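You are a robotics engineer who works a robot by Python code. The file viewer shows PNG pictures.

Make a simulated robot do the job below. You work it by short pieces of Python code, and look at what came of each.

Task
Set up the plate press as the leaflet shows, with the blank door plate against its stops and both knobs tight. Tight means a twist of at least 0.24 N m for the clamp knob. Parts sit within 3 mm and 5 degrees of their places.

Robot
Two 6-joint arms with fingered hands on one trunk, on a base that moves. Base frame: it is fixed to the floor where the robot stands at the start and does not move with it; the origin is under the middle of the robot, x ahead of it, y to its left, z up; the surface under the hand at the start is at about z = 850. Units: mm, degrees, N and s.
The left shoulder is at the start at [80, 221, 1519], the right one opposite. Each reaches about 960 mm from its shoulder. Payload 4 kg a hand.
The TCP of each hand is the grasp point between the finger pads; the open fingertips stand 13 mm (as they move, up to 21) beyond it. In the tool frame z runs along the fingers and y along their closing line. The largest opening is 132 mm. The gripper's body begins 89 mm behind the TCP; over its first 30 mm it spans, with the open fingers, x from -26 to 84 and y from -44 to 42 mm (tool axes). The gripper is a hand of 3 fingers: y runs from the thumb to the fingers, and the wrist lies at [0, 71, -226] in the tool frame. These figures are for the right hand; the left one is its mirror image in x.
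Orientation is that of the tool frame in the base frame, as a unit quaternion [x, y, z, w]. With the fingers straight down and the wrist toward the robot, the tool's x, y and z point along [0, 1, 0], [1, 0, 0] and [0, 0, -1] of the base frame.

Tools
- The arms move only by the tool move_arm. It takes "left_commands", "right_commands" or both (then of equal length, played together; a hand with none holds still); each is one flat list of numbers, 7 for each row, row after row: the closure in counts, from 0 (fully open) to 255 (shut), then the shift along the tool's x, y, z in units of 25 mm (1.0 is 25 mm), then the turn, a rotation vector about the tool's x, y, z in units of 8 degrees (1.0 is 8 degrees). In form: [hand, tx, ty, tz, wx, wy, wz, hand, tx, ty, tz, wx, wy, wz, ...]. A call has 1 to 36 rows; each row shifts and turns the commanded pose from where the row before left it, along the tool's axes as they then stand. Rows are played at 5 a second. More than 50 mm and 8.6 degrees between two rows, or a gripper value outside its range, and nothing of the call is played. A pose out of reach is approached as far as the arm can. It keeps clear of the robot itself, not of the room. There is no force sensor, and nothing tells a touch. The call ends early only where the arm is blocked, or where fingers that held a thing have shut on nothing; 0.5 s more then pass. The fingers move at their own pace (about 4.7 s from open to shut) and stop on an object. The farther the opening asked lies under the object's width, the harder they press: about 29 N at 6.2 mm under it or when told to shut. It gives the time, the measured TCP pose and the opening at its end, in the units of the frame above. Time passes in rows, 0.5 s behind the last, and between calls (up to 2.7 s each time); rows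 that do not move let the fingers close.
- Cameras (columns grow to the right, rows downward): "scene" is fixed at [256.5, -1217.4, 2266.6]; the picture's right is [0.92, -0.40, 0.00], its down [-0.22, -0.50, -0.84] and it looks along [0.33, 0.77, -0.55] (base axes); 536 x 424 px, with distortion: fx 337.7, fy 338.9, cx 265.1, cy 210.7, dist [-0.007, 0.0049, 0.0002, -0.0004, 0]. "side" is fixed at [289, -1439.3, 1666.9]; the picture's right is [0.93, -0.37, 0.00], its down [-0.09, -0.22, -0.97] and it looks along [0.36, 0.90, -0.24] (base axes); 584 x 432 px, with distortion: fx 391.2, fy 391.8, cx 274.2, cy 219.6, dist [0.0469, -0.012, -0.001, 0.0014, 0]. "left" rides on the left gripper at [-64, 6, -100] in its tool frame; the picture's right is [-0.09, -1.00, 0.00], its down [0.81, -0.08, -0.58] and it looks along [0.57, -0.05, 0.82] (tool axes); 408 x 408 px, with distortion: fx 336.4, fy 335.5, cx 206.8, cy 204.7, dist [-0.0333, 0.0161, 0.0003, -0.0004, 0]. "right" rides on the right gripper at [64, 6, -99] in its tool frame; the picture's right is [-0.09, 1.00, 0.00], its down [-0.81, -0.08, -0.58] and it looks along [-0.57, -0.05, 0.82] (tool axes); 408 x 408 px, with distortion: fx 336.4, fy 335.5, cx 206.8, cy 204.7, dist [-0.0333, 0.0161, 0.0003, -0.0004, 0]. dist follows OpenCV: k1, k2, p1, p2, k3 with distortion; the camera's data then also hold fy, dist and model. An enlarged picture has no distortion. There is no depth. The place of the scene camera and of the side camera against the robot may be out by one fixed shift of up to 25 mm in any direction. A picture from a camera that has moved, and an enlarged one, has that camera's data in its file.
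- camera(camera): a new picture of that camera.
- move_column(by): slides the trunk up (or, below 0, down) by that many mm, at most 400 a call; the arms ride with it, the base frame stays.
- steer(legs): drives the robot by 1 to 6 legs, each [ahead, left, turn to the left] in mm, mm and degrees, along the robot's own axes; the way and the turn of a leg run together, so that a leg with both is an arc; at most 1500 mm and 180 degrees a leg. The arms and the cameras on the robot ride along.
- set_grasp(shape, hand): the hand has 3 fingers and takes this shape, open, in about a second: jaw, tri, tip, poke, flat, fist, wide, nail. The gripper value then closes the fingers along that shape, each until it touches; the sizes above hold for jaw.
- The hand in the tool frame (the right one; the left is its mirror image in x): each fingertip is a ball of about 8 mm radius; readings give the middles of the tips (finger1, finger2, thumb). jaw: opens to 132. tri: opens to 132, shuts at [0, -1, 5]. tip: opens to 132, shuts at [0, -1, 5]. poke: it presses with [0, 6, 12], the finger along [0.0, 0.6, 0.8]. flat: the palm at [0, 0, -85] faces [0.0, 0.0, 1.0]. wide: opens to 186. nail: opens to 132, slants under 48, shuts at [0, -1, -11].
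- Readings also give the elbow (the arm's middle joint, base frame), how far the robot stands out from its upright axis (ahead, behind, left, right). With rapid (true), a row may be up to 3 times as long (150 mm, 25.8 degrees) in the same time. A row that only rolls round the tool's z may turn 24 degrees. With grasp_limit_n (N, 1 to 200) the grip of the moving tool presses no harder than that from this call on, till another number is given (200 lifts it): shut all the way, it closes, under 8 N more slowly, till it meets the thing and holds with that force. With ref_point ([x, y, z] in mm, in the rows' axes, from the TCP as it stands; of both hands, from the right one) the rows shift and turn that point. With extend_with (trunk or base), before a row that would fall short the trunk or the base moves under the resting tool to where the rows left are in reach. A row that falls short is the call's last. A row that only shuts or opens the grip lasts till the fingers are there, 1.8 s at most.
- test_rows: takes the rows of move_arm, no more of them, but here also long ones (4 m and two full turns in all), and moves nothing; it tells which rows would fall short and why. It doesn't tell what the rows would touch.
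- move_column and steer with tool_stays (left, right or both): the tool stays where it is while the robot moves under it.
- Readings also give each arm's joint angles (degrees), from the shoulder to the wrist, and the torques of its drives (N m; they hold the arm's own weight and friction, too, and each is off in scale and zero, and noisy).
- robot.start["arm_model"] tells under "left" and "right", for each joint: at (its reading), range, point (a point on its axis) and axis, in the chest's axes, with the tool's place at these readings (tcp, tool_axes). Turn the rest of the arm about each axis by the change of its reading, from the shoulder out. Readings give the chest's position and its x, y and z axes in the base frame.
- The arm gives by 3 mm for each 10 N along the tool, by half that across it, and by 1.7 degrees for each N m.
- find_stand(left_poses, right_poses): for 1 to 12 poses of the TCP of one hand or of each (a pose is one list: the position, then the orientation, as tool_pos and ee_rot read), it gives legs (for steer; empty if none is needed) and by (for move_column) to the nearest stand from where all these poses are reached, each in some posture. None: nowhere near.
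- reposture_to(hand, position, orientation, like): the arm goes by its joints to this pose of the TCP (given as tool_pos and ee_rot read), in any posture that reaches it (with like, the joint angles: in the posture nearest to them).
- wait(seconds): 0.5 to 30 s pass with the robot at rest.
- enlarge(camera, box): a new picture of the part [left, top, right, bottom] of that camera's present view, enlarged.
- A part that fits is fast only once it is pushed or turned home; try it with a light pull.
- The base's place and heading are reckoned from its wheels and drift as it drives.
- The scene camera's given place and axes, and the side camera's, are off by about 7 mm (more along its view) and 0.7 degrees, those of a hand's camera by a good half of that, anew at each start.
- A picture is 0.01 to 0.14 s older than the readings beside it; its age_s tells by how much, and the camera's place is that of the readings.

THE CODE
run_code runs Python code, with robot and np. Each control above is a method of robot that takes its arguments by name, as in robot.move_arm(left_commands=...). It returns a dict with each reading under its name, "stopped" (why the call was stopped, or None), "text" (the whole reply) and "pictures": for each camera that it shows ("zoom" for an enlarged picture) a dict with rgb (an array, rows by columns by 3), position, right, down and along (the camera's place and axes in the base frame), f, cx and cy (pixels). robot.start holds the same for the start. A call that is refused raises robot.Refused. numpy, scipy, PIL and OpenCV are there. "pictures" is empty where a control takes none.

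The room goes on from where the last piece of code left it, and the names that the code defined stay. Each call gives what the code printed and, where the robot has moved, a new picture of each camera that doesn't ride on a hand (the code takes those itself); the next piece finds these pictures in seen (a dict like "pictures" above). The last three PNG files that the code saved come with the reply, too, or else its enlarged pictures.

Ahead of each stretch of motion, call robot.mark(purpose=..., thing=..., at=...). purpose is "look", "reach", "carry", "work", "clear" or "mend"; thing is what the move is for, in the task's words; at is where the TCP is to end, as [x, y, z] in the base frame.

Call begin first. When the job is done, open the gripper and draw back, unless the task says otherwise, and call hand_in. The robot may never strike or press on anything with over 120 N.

Request:
begin()

```text
The code runs in /workdir/runs/start0.
time: 0.0
left_tool_pos: [728.3, 221.0, 987.1]
left_ee_rot: [0.685, 0.685, 0.175, 0.174]
left_gripper_width: 131.8
left_shape: jaw
left_fingertips: [[-11.5, 73.8, 4.7], [11.9, 74.3, 4.8], [0.2, -75.0, 3.7]]
left_joint angles: [0.0, 36.6, 0.0, 56.8, 0.0, -104.6, 0.0]
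left_joint torques: [-1.05, 14.59, -0.61, 7.34, 0.05, -0.02, 0.04]
left_elbow: [335.7, 220.7, 1238.5]
right_tool_pos: [661.5, -164.1, 985.5]
right_ee_rot: [0.707, 0.707, 0.0, -0.001]
right_gripper_width: 131.9
right_shape: jaw
right_fingertips: [[11.7, 74.2, 5.4], [-11.3, 73.7, 5.2], [-0.1, -74.8, 3.9]]
right_joint angles: [-4.9, 54.7, 0.0, 21.3, 3.5, -115.8, 5.3]
right_joint torques: [2.35, 34.57, 0.95, 7.28, 0.21, -0.99, 0.26]
right_elbow: [407.1, -190.6, 1334.6]
trunk travel left (down, up): [-771.0, 69.0]
robot x, y, heading: [0.1, -0.5, -0.1]
stands out: [807.0, 290.0, 293.0, 298.0]
chest position: [6.3, 0.1, 1519.1]
chest axes: [[1.0, 0.0, -0.0039], [0.0, 1.0, -0.0002], [0.0039, 0.0002, 1.0]]
at 0 s; pictures: scene, side
```

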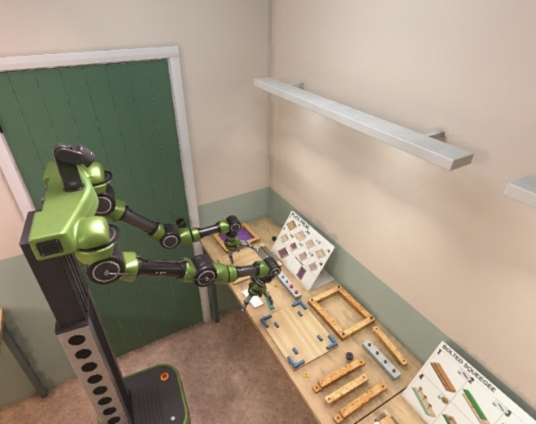

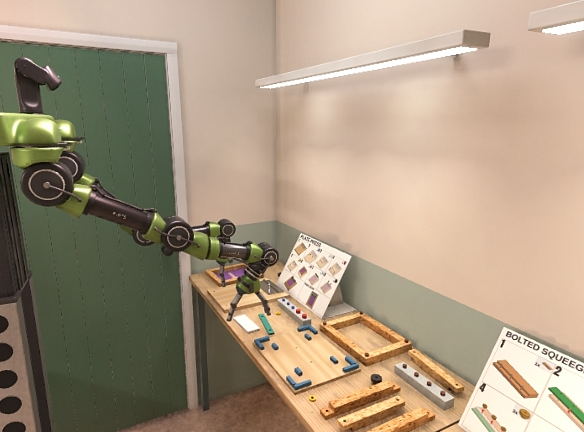

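```python
from PIL import Image
import os
def save(p,name,scale=1):
    im=Image.fromarray(p['rgb'])
    if scale!=1: im=im.resize((int(im.width*scale),int(im.height*scale)),Image.LANCZOS)
    im.save(name)
print(robot.start.keys())
r=robot.enlarge(camera='side',box=[270,225,360,320]); print(r['text']); save(r['pictures']['zoom'],'a.png')
print({k:v for k,v in r['pictures']['zoom'].items() if k!='rgb'}, r['pictures']['zoom']['rgb'].shape)
r=robot.camera(camera='left'); save(r['pictures']['left'],'b.png',2)
r=robot.camera(camera='right'); save(r['pictures']['right'],'c.png',2)
print(r['text'])
print(robot.start['arm_model'])
```

```text
dict_keys(['stopped', 'text', 'time', 'left_tool_pos', 'left_ee_rot', 'left_gripper_width', 'left_shape', 'left_fingertips', 'left_joint angles', 'left_joint torques', 'left_elbow', 'right_tool_pos', 'right_ee_rot', 'right_gripper_width', 'right_shape', 'right_fingertips', 'right_joint angles', 'right_joint torques', 'right_elbow', 'trunk travel left (down, up)', 'robot x, y, heading', 'stands out', 'chest position', 'chest axes', 'pictures', 'arm_model'])
4.61 times; it has an f, cx and cy of its own
{'position': array([  289. , -1439.3,  1666.9]), 'right': array([ 0.9303, -0.3667,  0.    ]), 'down': array([-0.0881, -0.2234, -0.9707]), 'along': array([ 0.356 ,  0.9031, -0.2401]), 'f': 1803.7, 'cx': 104.5, 'cy': -24.8, 'age_s': 0.088} (436, 584, 3)
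taken
{'left': {'at': [0.0, 36.61, 0.0, 56.77, 0.0, -104.58, 0.01], 'range': [[-107.0, 107.0], [-66.0, 124.0], [0.0, 0.0], [2.0, 147.0], [-164.0, 164.0], [-115.0, 115.0], [-172.0, 172.0]], 'point': [[73.7, 220.6, 104.1], [74.1, 220.6, 0.5], [141.5, 220.6, -89.6], [329.3, 220.6, -276.9], [440.9, 220.6, -307.9], [673.0, 220.6, -293.3], [659.7, 220.6, -362.0]], 'axis': [[-0.0039, -0.0002, 1.0], [0.0, -1.0, -0.0002], [0.0, 0.0, 0.0], [0.0, -1.0, -0.0002], [-0.998, 0.0, -0.0629], [0.0, -1.0, -0.0001], [0.1904, -0.0001, 0.9817]], 'slides': [False, False, False, False, False, False, False], 'tcp': [720.6, 220.7, -524.9], 'tool_axes': [[-0.0002, 1.0, 0.0001], [0.8744, 0.0001, 0.4852], [0.4852, 0.0002, -0.8744]]}, 'right': {'at': [-4.89, 54.72, 0.0, 21.34, 3.47, -115.79, 5.27], 'range': [[-107.0, 107.0], [-66.0, 124.0], [0.0, 0.0], [2.0, 147.0], [-164.0, 164.0], [-115.0, 115.0], [-172.0, 172.0]], 'point': [[73.7, -221.1, 104.0], [74.1, -221.1, 0.4], [165.8, -213.2, -64.2], [401.7, -193.1, -183.9], [498.6, -184.8, -246.8], [723.7, -165.5, -301.9], [679.1, -165.5, -355.8]], 'axis': [[0.0039, 0.0002, -1.0], [0.0853, -0.9964, 0.0002], [0.0, 0.0, 0.0], [0.0853, -0.9964, 0.0002], [0.9679, 0.0828, -0.2372], [0.0708, -0.9958, -0.0587], [-0.6382, 0.0, -0.7699]], 'slides': [False, False, False, False, False, False, False], 'tcp': [654.4, -165.5, -528.0], 'tool_axes': [[0.0, 1.0, 0.0001], [1.0, 0.0, 0.006], [0.006, 0.0001, -1.0]]}}
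at 0 s; pictures: a.png, b.png, c.png
```

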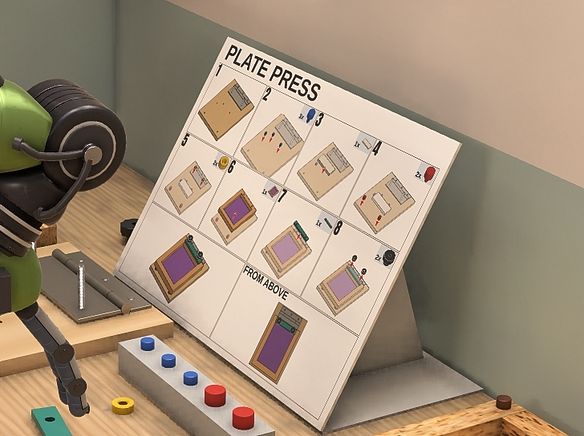

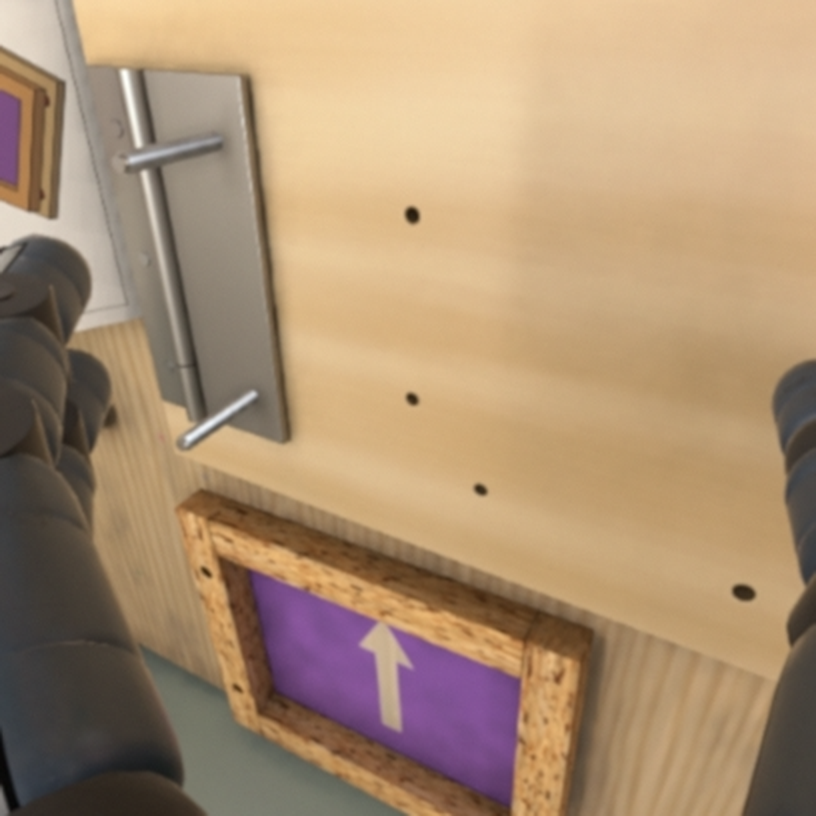

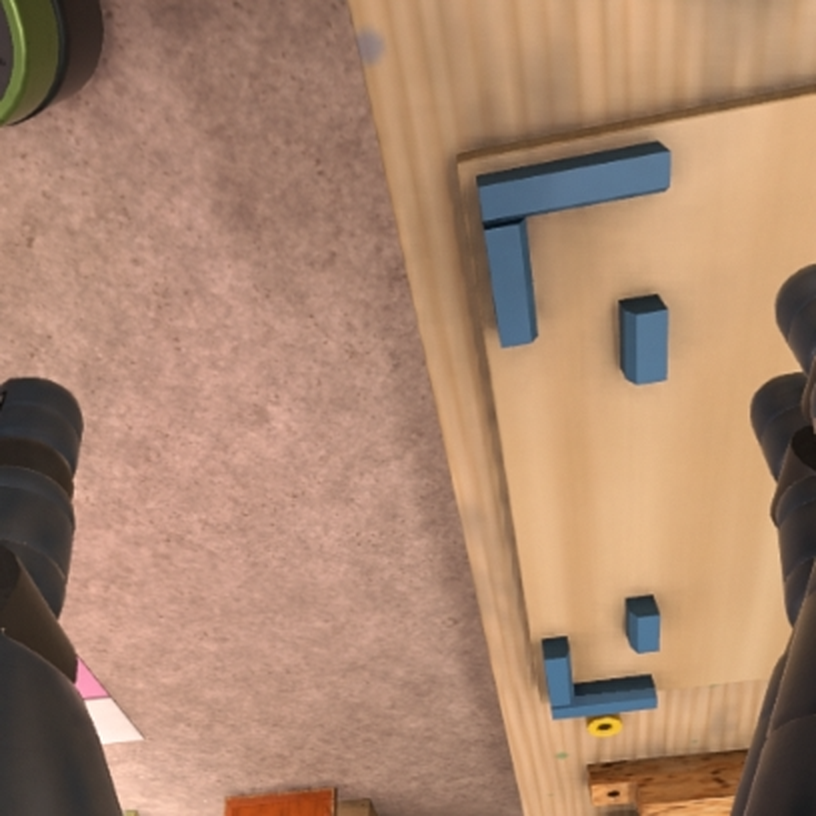

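```python
def zoom(cam,box,name,scale=2):
    r=robot.enlarge(camera=cam,box=box); p=r['pictures']['zoom']; save(p,name,scale); print(name,r['text']); return p
z1=zoom('side',[280,236,330,276],'a.png')
z2=zoom('side',[305,246,355,286],'b.png')
z3=zoom('side',[285,270,345,320],'c.png')
```

```text
a.png 10.94 times; it has an f, cx and cy of its own
b.png 10.94 times; it has an f, cx and cy of its own
c.png 8.77 times; it has an f, cx and cy of its own
at 0 s; pictures: a.png, b.png, c.png
```

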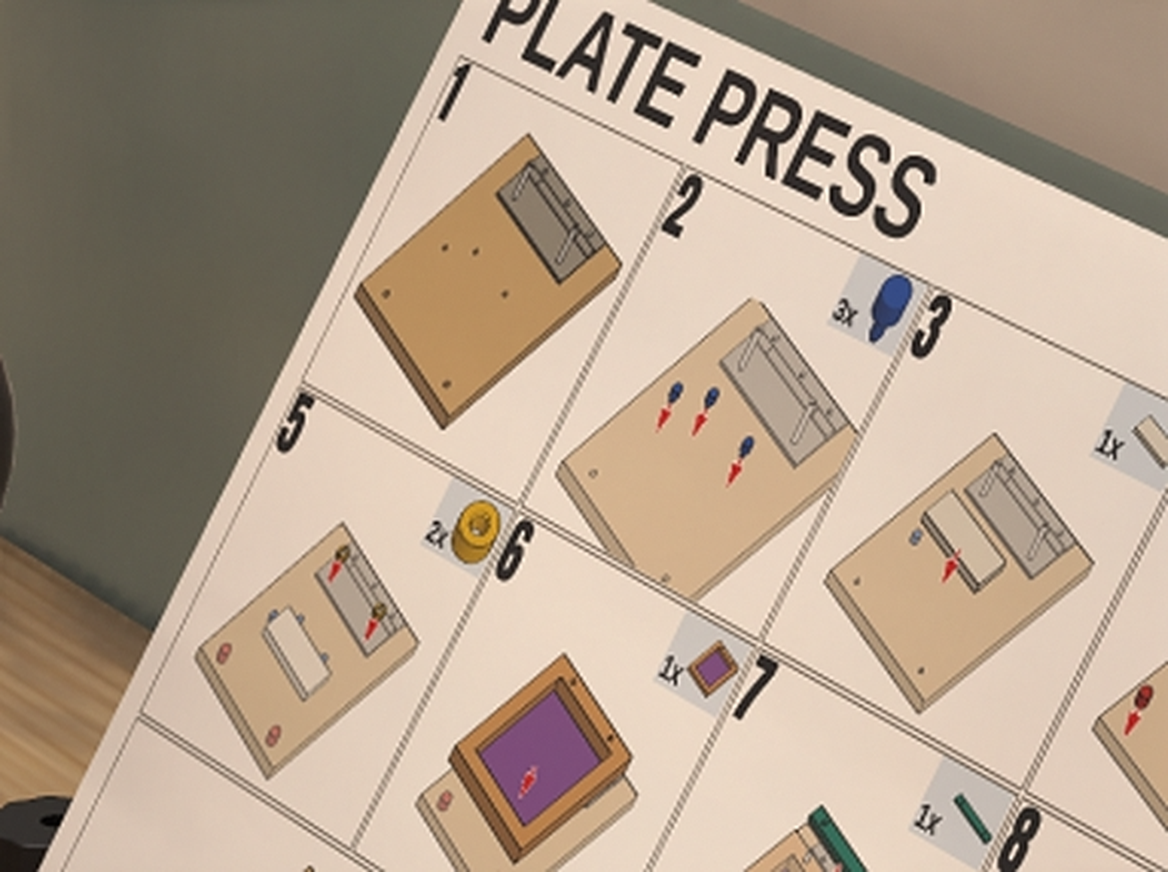

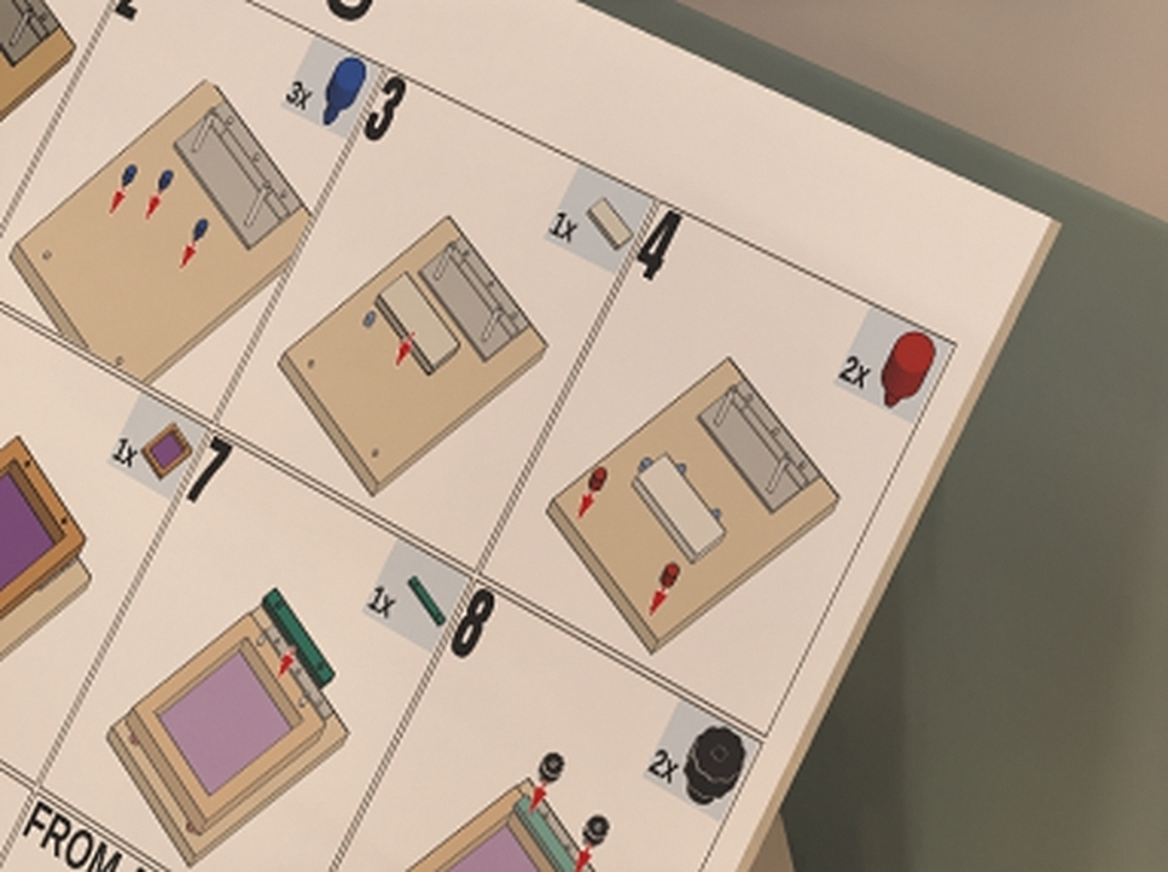

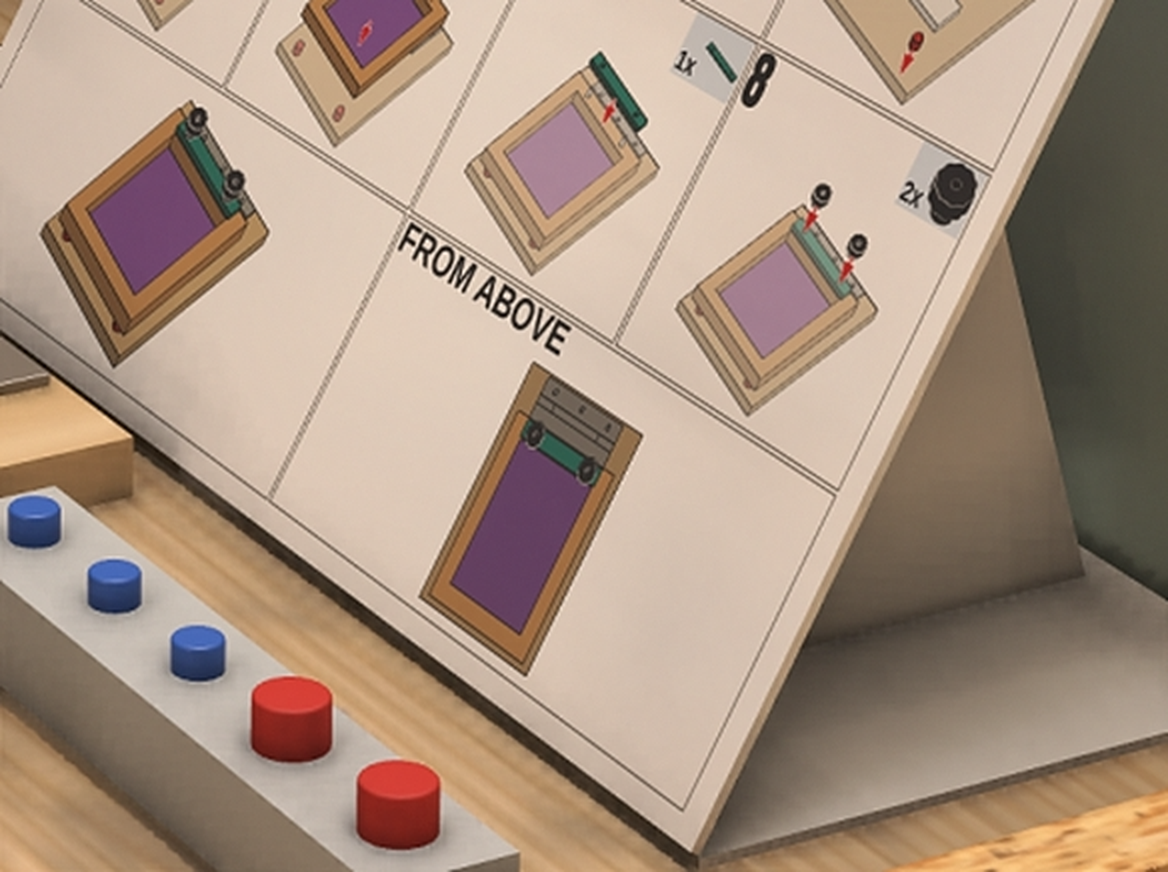

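```python
z4=zoom('scene',[265,205,345,290],'a.png')
z5=zoom('scene',[205,215,325,325],'b.png')
z6=zoom('side',[195,250,325,345],'c.png')
```

```text
a.png 4.97 times; it has an f, cx and cy of its own
b.png 3.84 times; it has an f, cx and cy of its own
c.png 4.50 times; it has an f, cx and cy of its own
at 0 s; pictures: a.png, b.png, c.png
```

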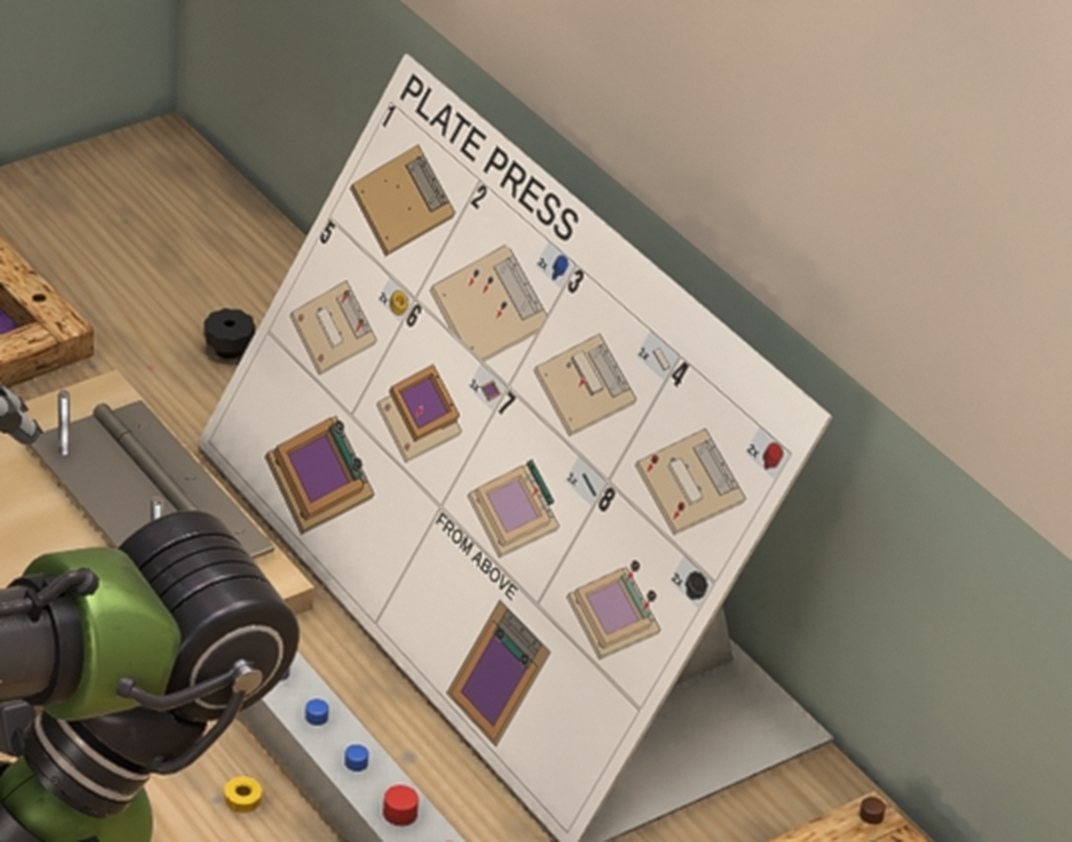

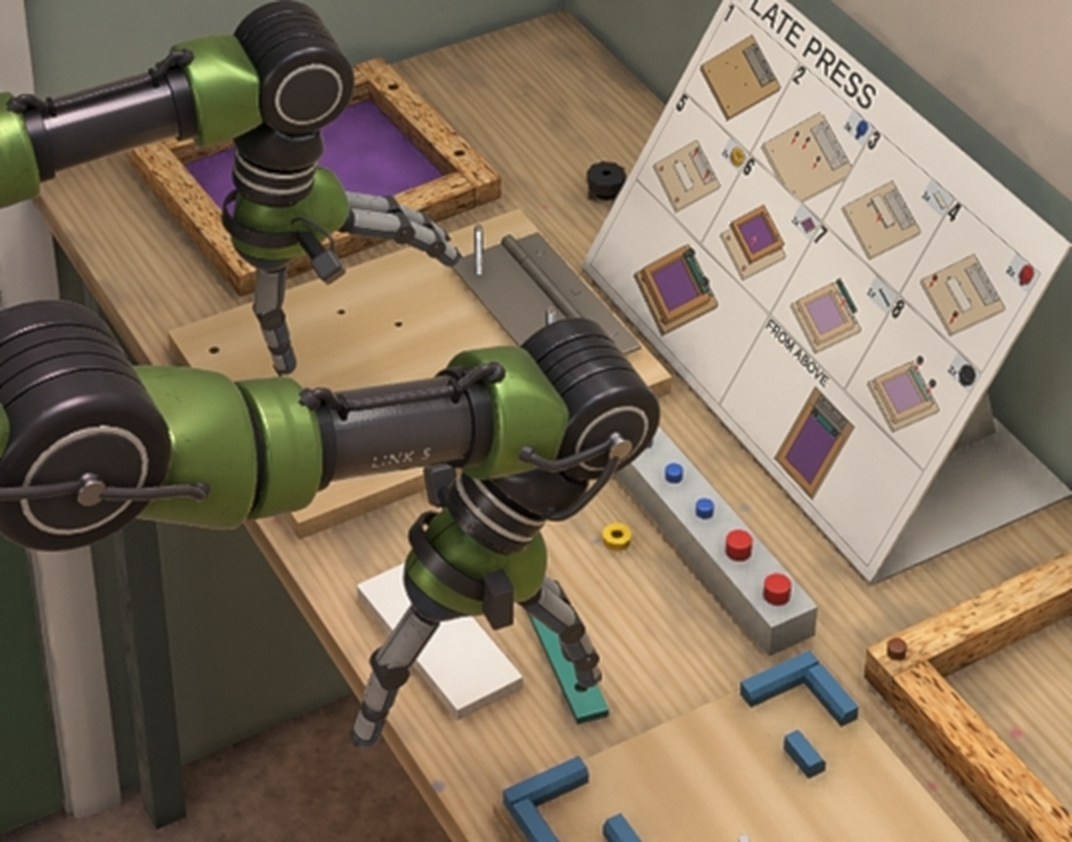

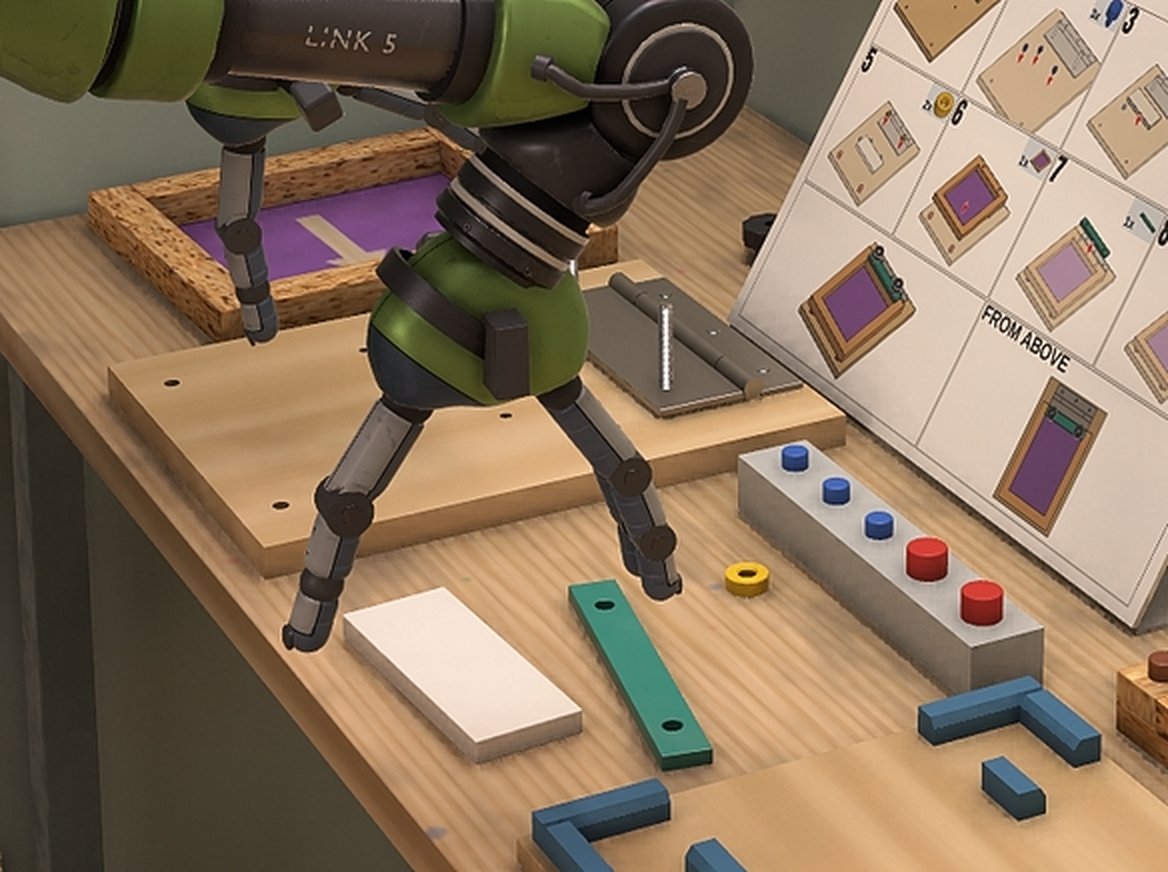

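```python
z7=zoom('scene',[255,285,415,420],'a.png')
z8=zoom('side',[270,320,420,430],'b.png')
z9=zoom('side',[400,310,584,432],'c.png')
```

```text
a.png 3.12 times; it has an f, cx and cy of its own
b.png 3.93 times; it has an f, cx and cy of its own
c.png 3.29 times; it has an f, cx and cy of its own
at 0 s; pictures: a.png, b.png, c.png
```

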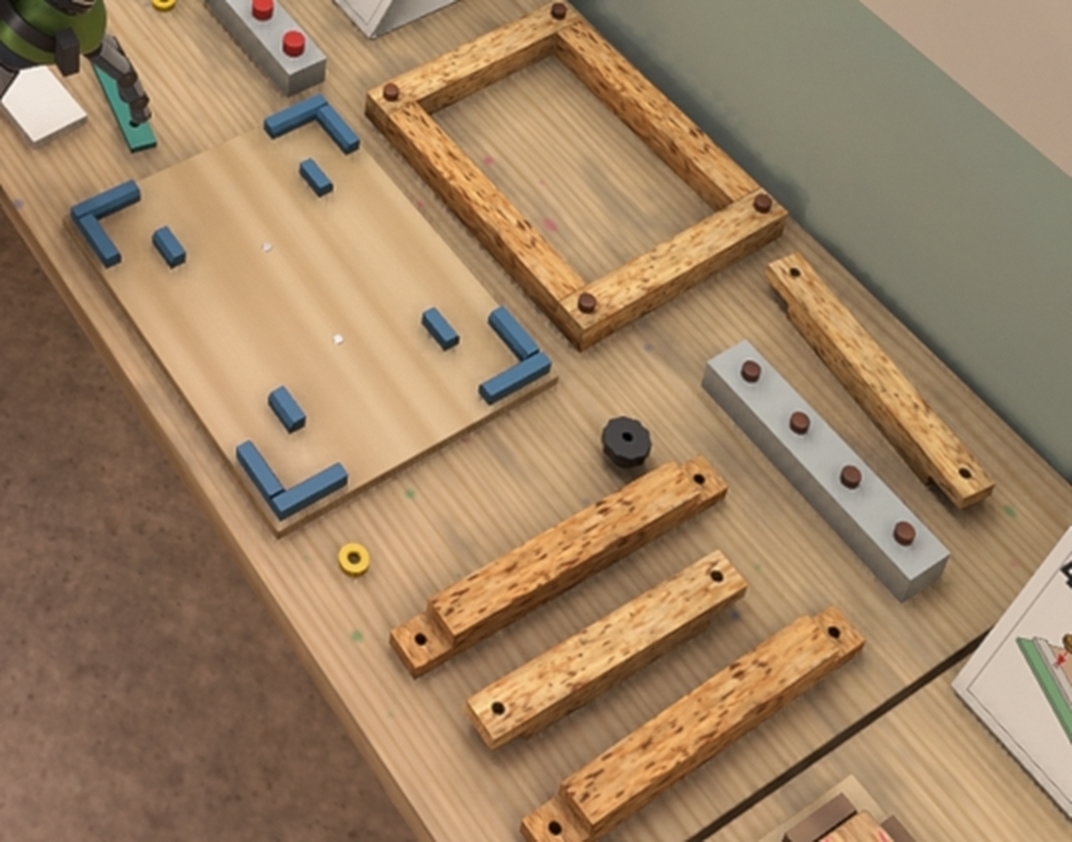

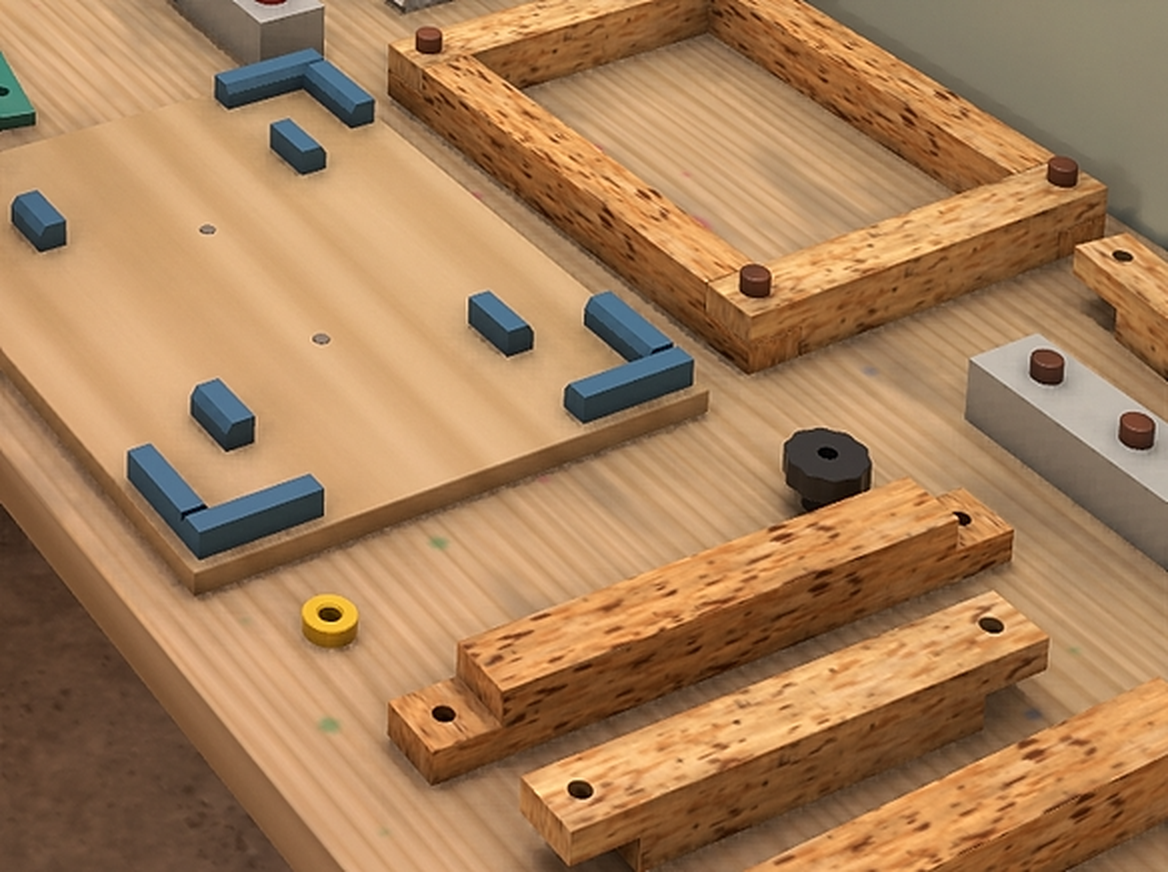

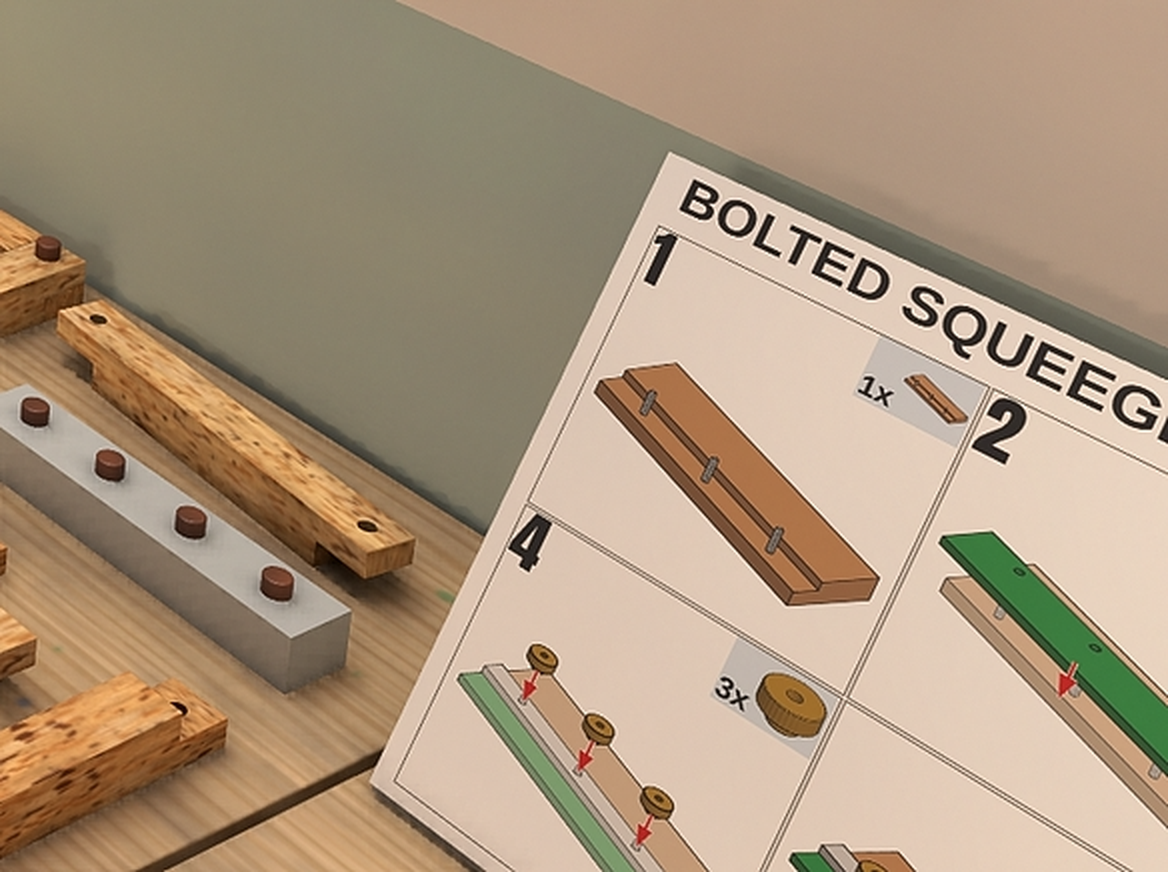

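```python
import cv2, pickle, json
from scipy.spatial.transform import Rotation as Rot
from scipy.optimize import least_squares
from PIL import ImageDraw
np.set_printoptions(precision=2,suppress=True,linewidth=150)
P={}
def Z(cam,box,key,name=None,scale=2):
    r=robot.enlarge(camera=cam,box=[int(b) for b in box]); p=r['pictures']['zoom']; p['cam']=cam; P[key]=p
    if name: save(p,name,scale)
    return p
def camR(p):
    M=np.array([p['right'],p['down'],p['along']],float).T
    u,s,vt=np.linalg.svd(M); return u@vt
def ray(p,u,v,s=1):
    u=(u+0.5)/s-0.5; v=(v+0.5)/s-0.5
    if 'dist' in p and p['dist'] is not None:
        K=np.array([[p['f'],0,p['cx']],[0,p.get('fy',p['f']),p['cy']],[0,0,1.]])
        x,y=cv2.undistortPoints(np.array([[[u,v]]],float),K,np.array(p['dist'],float))[0,0]
    else:
        x=(u-p['cx'])/p['f']; y=(v-p['cy'])/p['f']
    d=camR(p)@np.array([x,y,1.]); return np.array(p['position'],float), d/np.linalg.norm(d)
def onz(p,u,v,z,s=1):
    o,d=ray(p,u,v,s); return o+d*(z-o[2])/d[2]
def proj(p,X,s=1):
    X=np.atleast_2d(np.array(X,float)); c=(X-np.array(p['position']))@camR(p)
    if 'dist' in p and p['dist'] is not None:
        K=np.array([[p['f'],0,p['cx']],[0,p.get('fy',p['f']),p['cy']],[0,0,1.]])
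        uv=cv2.projectPoints(c,np.zeros(3),np.zeros(3),K,np.array(p['dist'],float))[0][:,0]
    else:
        uv=np.c_[p['f']*c[:,0]/c[:,2]+p['cx'],p['f']*c[:,1]/c[:,2]+p['cy']]
    return (uv+0.5)*s-0.5
def tri(rays):
    A=np.zeros((3,3));b=np.zeros(3)
    for o,d in rays:
        M=np.eye(3)-np.outer(d,d);A+=M;b+=M@o
    X=np.linalg.solve(A,b)
    return X,[np.linalg.norm(np.cross(X-o,d)) for o,d in rays]
Z('scene',[215,222,295,285],'sc1','a.png')
Z('side',[195,258,285,325],'si1','b.png')
Z('scene',[235,262,315,325],'sc2','c.png')
Z('side',[225,285,315,352],'si2')
r=robot.camera(camera='left'); P['l0']=r['pictures']['left']; print({k:v for k,v in P['l0'].items() if k!='rgb'})
r=robot.camera(camera='right'); P['r0']=r['pictures']['right']; print({k:v for k,v in P['r0'].items() if k!='rgb'})
print(r.keys())
print({k:v for k,v in robot.start['pictures']['scene'].items() if k!='rgb'})
```

```text
{'position': array([ 686.4,  156. , 1075.7]), 'right': array([-0.88, -0.09, -0.48]), 'down': array([-0.34,  0.81,  0.47]), 'along': array([ 0.34,  0.57, -0.74]), 'f': 336.4, 'cx': 206.8, 'cy': 204.7, 'fy': 335.5, 'dist': array([-0.03,  0.02,  0.  , -0.  ,  0.  ]), 'model': 'radial', 'age_s': 0.044}
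{'position': array([ 668.9, -101.5, 1084.7]), 'right': array([ 1.  , -0.09, -0.  ]), 'down': array([-0.07, -0.81,  0.58]), 'along': array([-0.05, -0.57, -0.82]), 'f': 336.4, 'cx': 206.8, 'cy': 204.7, 'fy': 335.5, 'dist': array([-0.03,  0.02,  0.  , -0.  ,  0.  ]), 'model': 'radial', 'age_s': 0.028}
dict_keys(['stopped', 'text', 'taken', 'pictures'])
{'position': array([  256.5, -1217.4,  2266.6]), 'right': array([ 0.92, -0.4 ,  0.  ]), 'down': array([-0.22, -0.5 , -0.84]), 'along': array([ 0.33,  0.77, -0.55]), 'f': 337.7, 'cx': 265.1, 'cy': 210.7, 'fy': 338.9, 'dist': array([-0.01,  0.  ,  0.  , -0.  ,  0.  ]), 'model': 'radial', 'age_s': 0.095}
at 0 s; pictures: a.png, b.png, c.png
```

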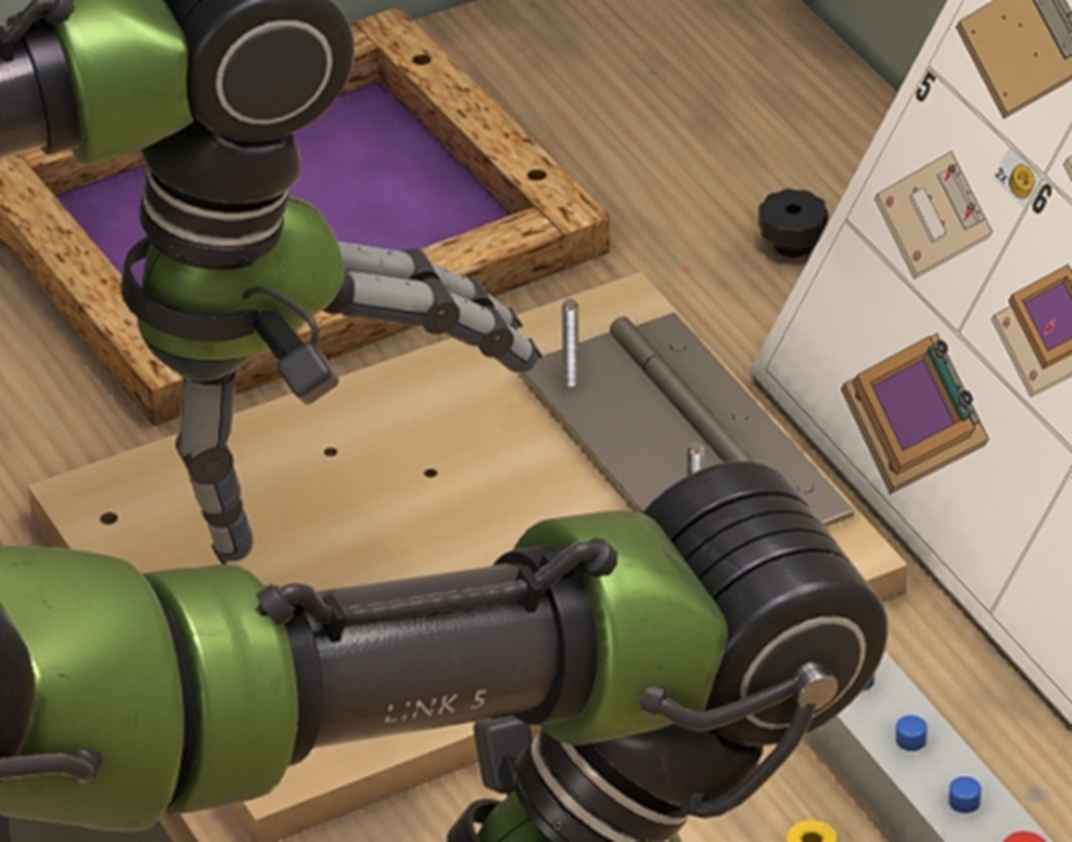

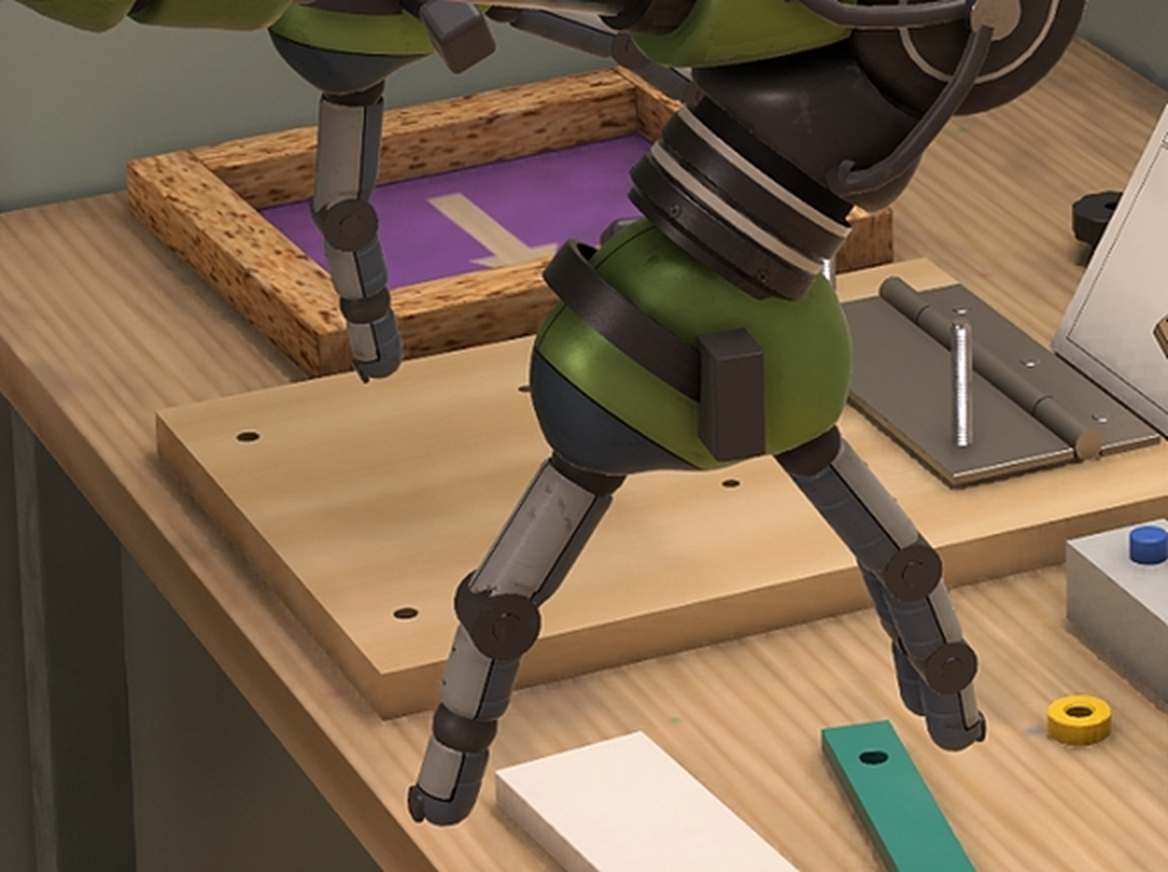

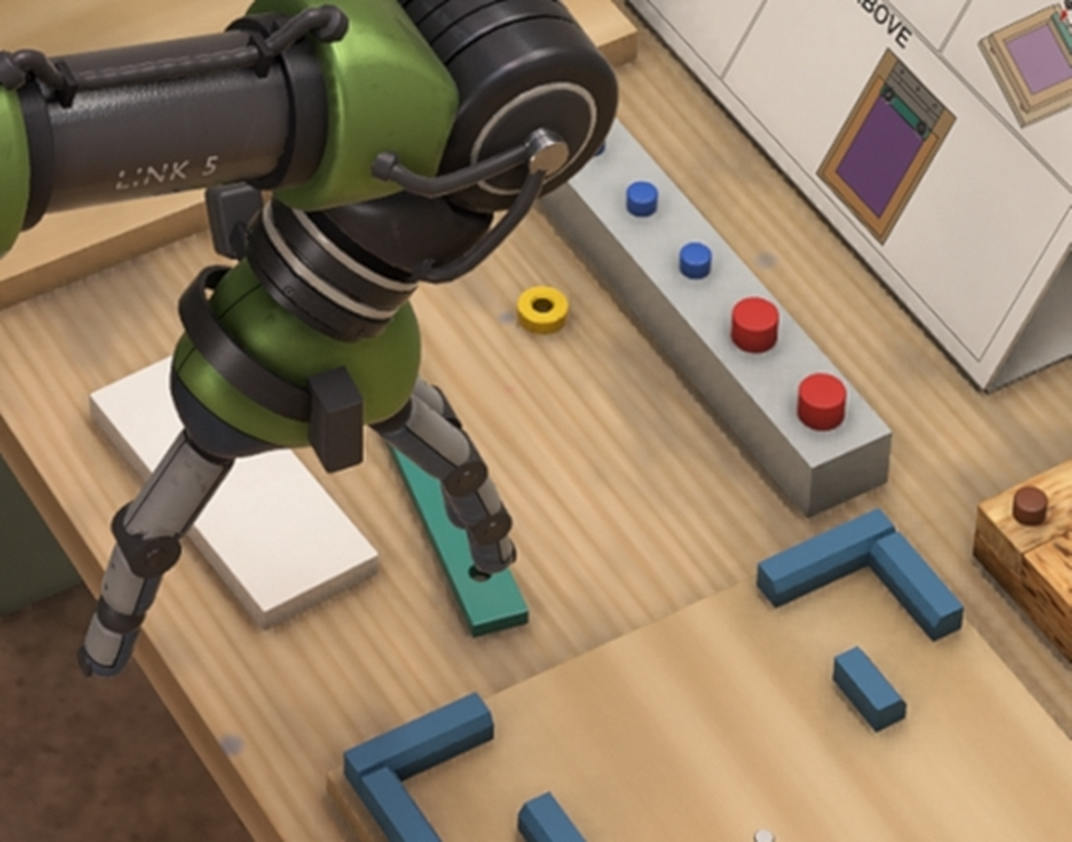

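```python
np.set_printoptions(precision=1,suppress=True,linewidth=150)
P['z6']=z6;P['z7']=z7;P['z8']=z8;P['z5']=z5
for k,c in (('z6','side'),('z7','scene'),('z8','side'),('z5','scene')): P[k]['cam']=c
P['l0']['cam']='left';P['r0']['cam']='right'
obs={ # at scale 2
'hRL':[('sc1',109,518),('si1',247,436),('l0',743,592)],
'hB1':[('sc1',331,452),('si1',526,388),('l0',480,489)],
'hB2':[('sc1',430,473),('l0',412,399)],
'hB3':[('si1',731,483),('l0',412,214)],
'hRR':[('si1',405,613)],
'stL_top':[('sc1',570,303),('l0',182,443)],
'stL_bot':[('sc1',572,384),('l0',254,397)],
'stR_top':[('sc1',696,450),('si1',961,323),('l0',120,163)],
'stR_bot':[('si1',962,443),('l0',219,144)],
'sp1':[('sc2',542,304),('si1',1079,711)],
'sp2':[('z7',353,557),('z8',329,613),('r0',604,726)],
'fhR':[('sc1',537,175),('l0',206,572)],
'fhL':[('sc1',421,59),('l0',237,688)],
'barh1':[('si1',873,757)],
'barh2':[('sc2',479,573),('z6',672,725)],
'b1':[('z6',795,452)],
'b2':[('sc2',641,192),('z6',836,484)],
'b3':[('sc2',695,253),('z6',878,518)],
'r1':[('sc2',755,313),('z6',927,547)],
'r2':[('sc2',821,389),('z6',982,590)],
'k2':[('z7',626,436),('z8',827,453)],
'k1':[('sc1',793,209)],
'spot':[('sc2',231,745),('z6',436,833),('r0',371,45)],
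'gspot':[('z7',356,635),('z8',329,725),('r0',561,755)],
}
for k,o in obs.items():
    rs=[ray(P[a],u,v,2) for a,u,v in o]
    if len(rs)>1:
        X,e=tri(rs); print(k,X,np.array(e))
    else: print(k,'z870',onz(P[o[0][0]],o[0][1],o[0][2],870,2))
# leaflet rectify
p=Z('side',[272,230,352,318],'leaf')
p2=Z('side',[274,232,350,282],'leafU'); p3=Z('side',[274,262,350,320],'leafD')
p0=robot.enlarge(camera='side',box=[270,225,360,320])['pictures']['zoom']
cs=[(226,37),(459,141),(322,431),(114,272)]
W,H=1500,1100
outs=[]
for pp in (p2,p3):
    src=np.array([proj(pp,ray(p0,*c)[0]+1000*ray(p0,*c)[1])[0] for c in cs],np.float32)
    M=cv2.getPerspectiveTransform(src,np.float32([[0,0],[W,0],[W,H],[0,H]]))
    outs.append(cv2.warpPerspective(pp['rgb'],M,(W,H),flags=cv2.INTER_CUBIC))
o=outs[0].copy(); o[680:]=outs[1][680:]
Image.fromarray(o).save('a.png')
```

```text
hRL [652.2 330.1 871.5] [ 7.3 17.3 10.1]
hB1 [766.1 355.2 853.9] [ 4.6 18.  14. ]
hB2 [798.4 329.6 847.3] [4.7 4.7]
hB3 [819.1 244.7 846.3] [14.8 14.8]
hRR z870 [682.2 148.2 870. ]
stL_top [889.4 365.7 897.2] [1.4 1.4]
stL_bot [890.7 369.  843.4] [1.8 1.8]
stR_top [909.1 237.5 900.5] [ 9.3 14.1  7.4]
stR_bot [915.2 239.5 846.6] [12.1 12.1]
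sp1 [882.6  48.9 840.7] [11.2 11.2]
sp2 [ 760.5 -515.9  858.5] [ 8.3 14.5 10.7]
fhR [936.6 530.6 848.4] [1.5 1.5]
fhL [912.8 641.2 856. ] [2.8 2.8]
barh1 z870 [798.   -9.6 870. ]
barh2 [795.1 -77.4 841.8] [10.5 10.5]
b1 z870 [946. 110. 870.]
b2 [936.9  64.  872.6] [11.4 11.4]
b3 [941.4  21.3 872.8] [11. 11.]
r1 [946.5 -25.  878. ] [11.1 11.1]
r2 [951.8 -74.5 878.2] [11.2 11.2]
k2 [1000.2 -509.7  860.1] [10.7 10.7]
k1 z870 [1034.5  424.3  870. ]
spot [ 662.2 -127.8  849.4] [ 6.7 15.3  9.7]
gspot [ 736.9 -562.4  851.6] [ 8.2 14.7 11.1]
at 0 s; pictures: a.png
```

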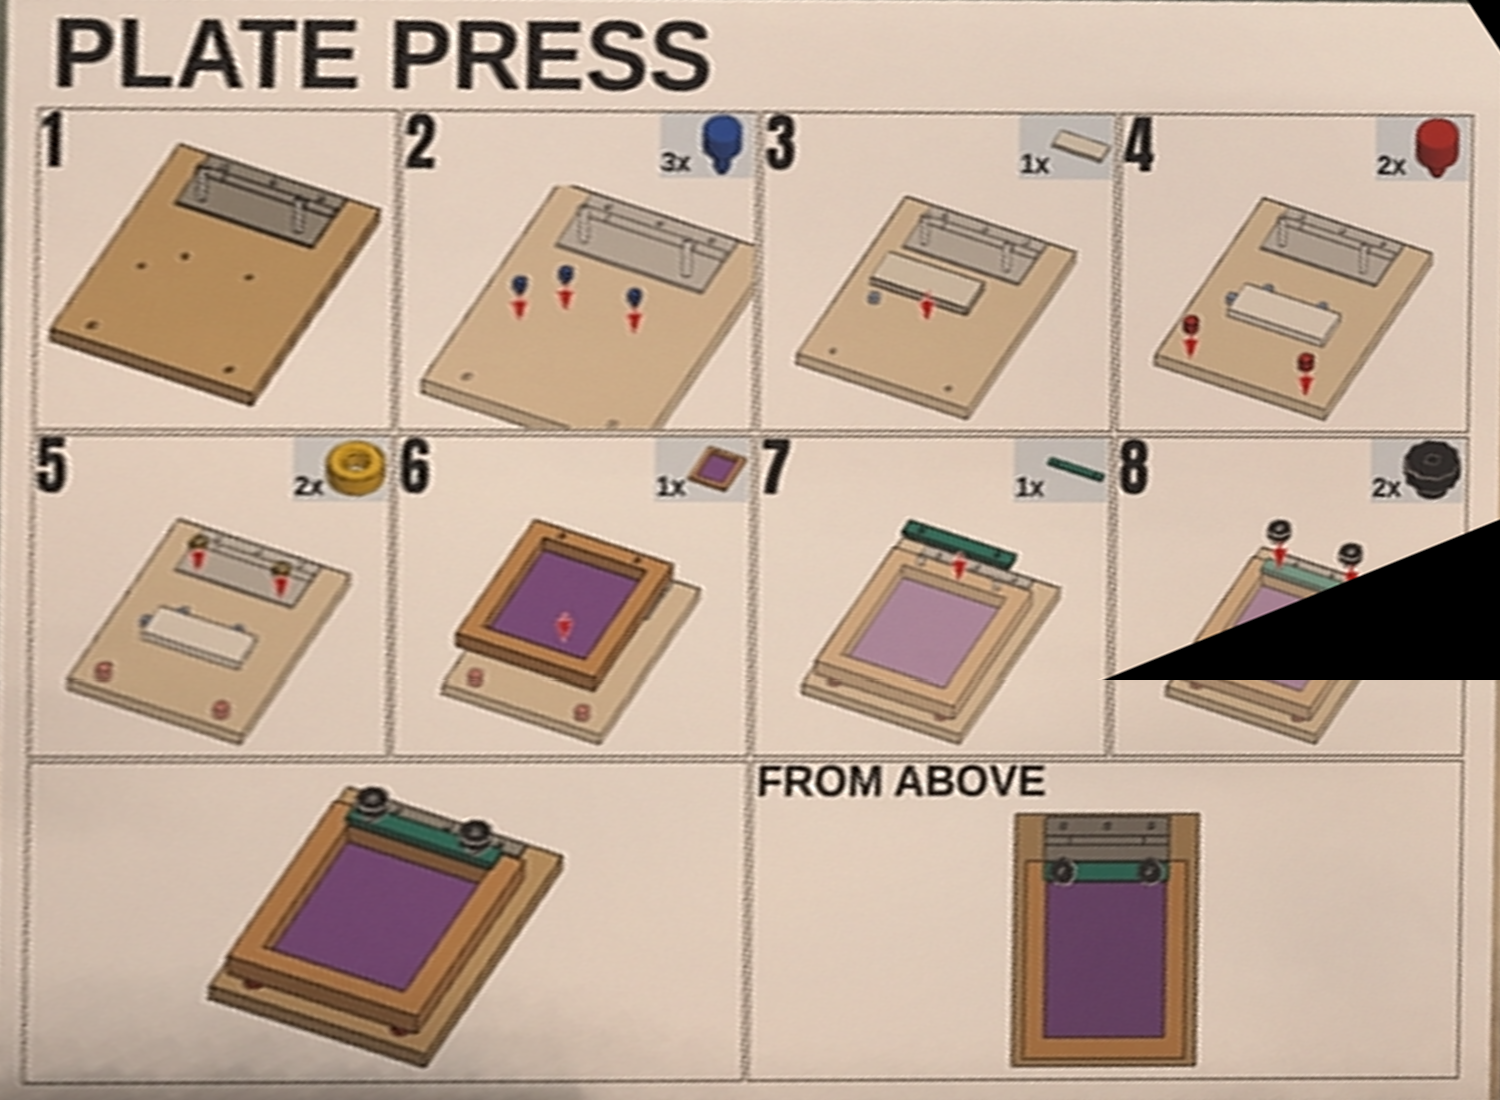

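```python
Z('side',[220,285,280,328],'fing','a.png')
Z('scene',[100,290,330,424],'base','b.png')
Z('side',[268,290,320,330],'pins','c.png')
import inspect
print([m for m in dir(robot) if not m.startswith('_')])
for m in ['move_arm','steer','set_grasp','test_rows','mark','move_column','reposture_to']:
    try: print(m,inspect.signature(getattr(robot,m)),getattr(robot,m).__doc__)
    except Exception as e: print(m,e)
```

```text
['Refused', 'start']
move_arm (**given) None
steer (**given) None
set_grasp (**given) None
test_rows (**given) None
mark (**given) None
move_column (**given) None
reposture_to (**given) None
at 0 s; pictures: a.png, b.png, c.png
```

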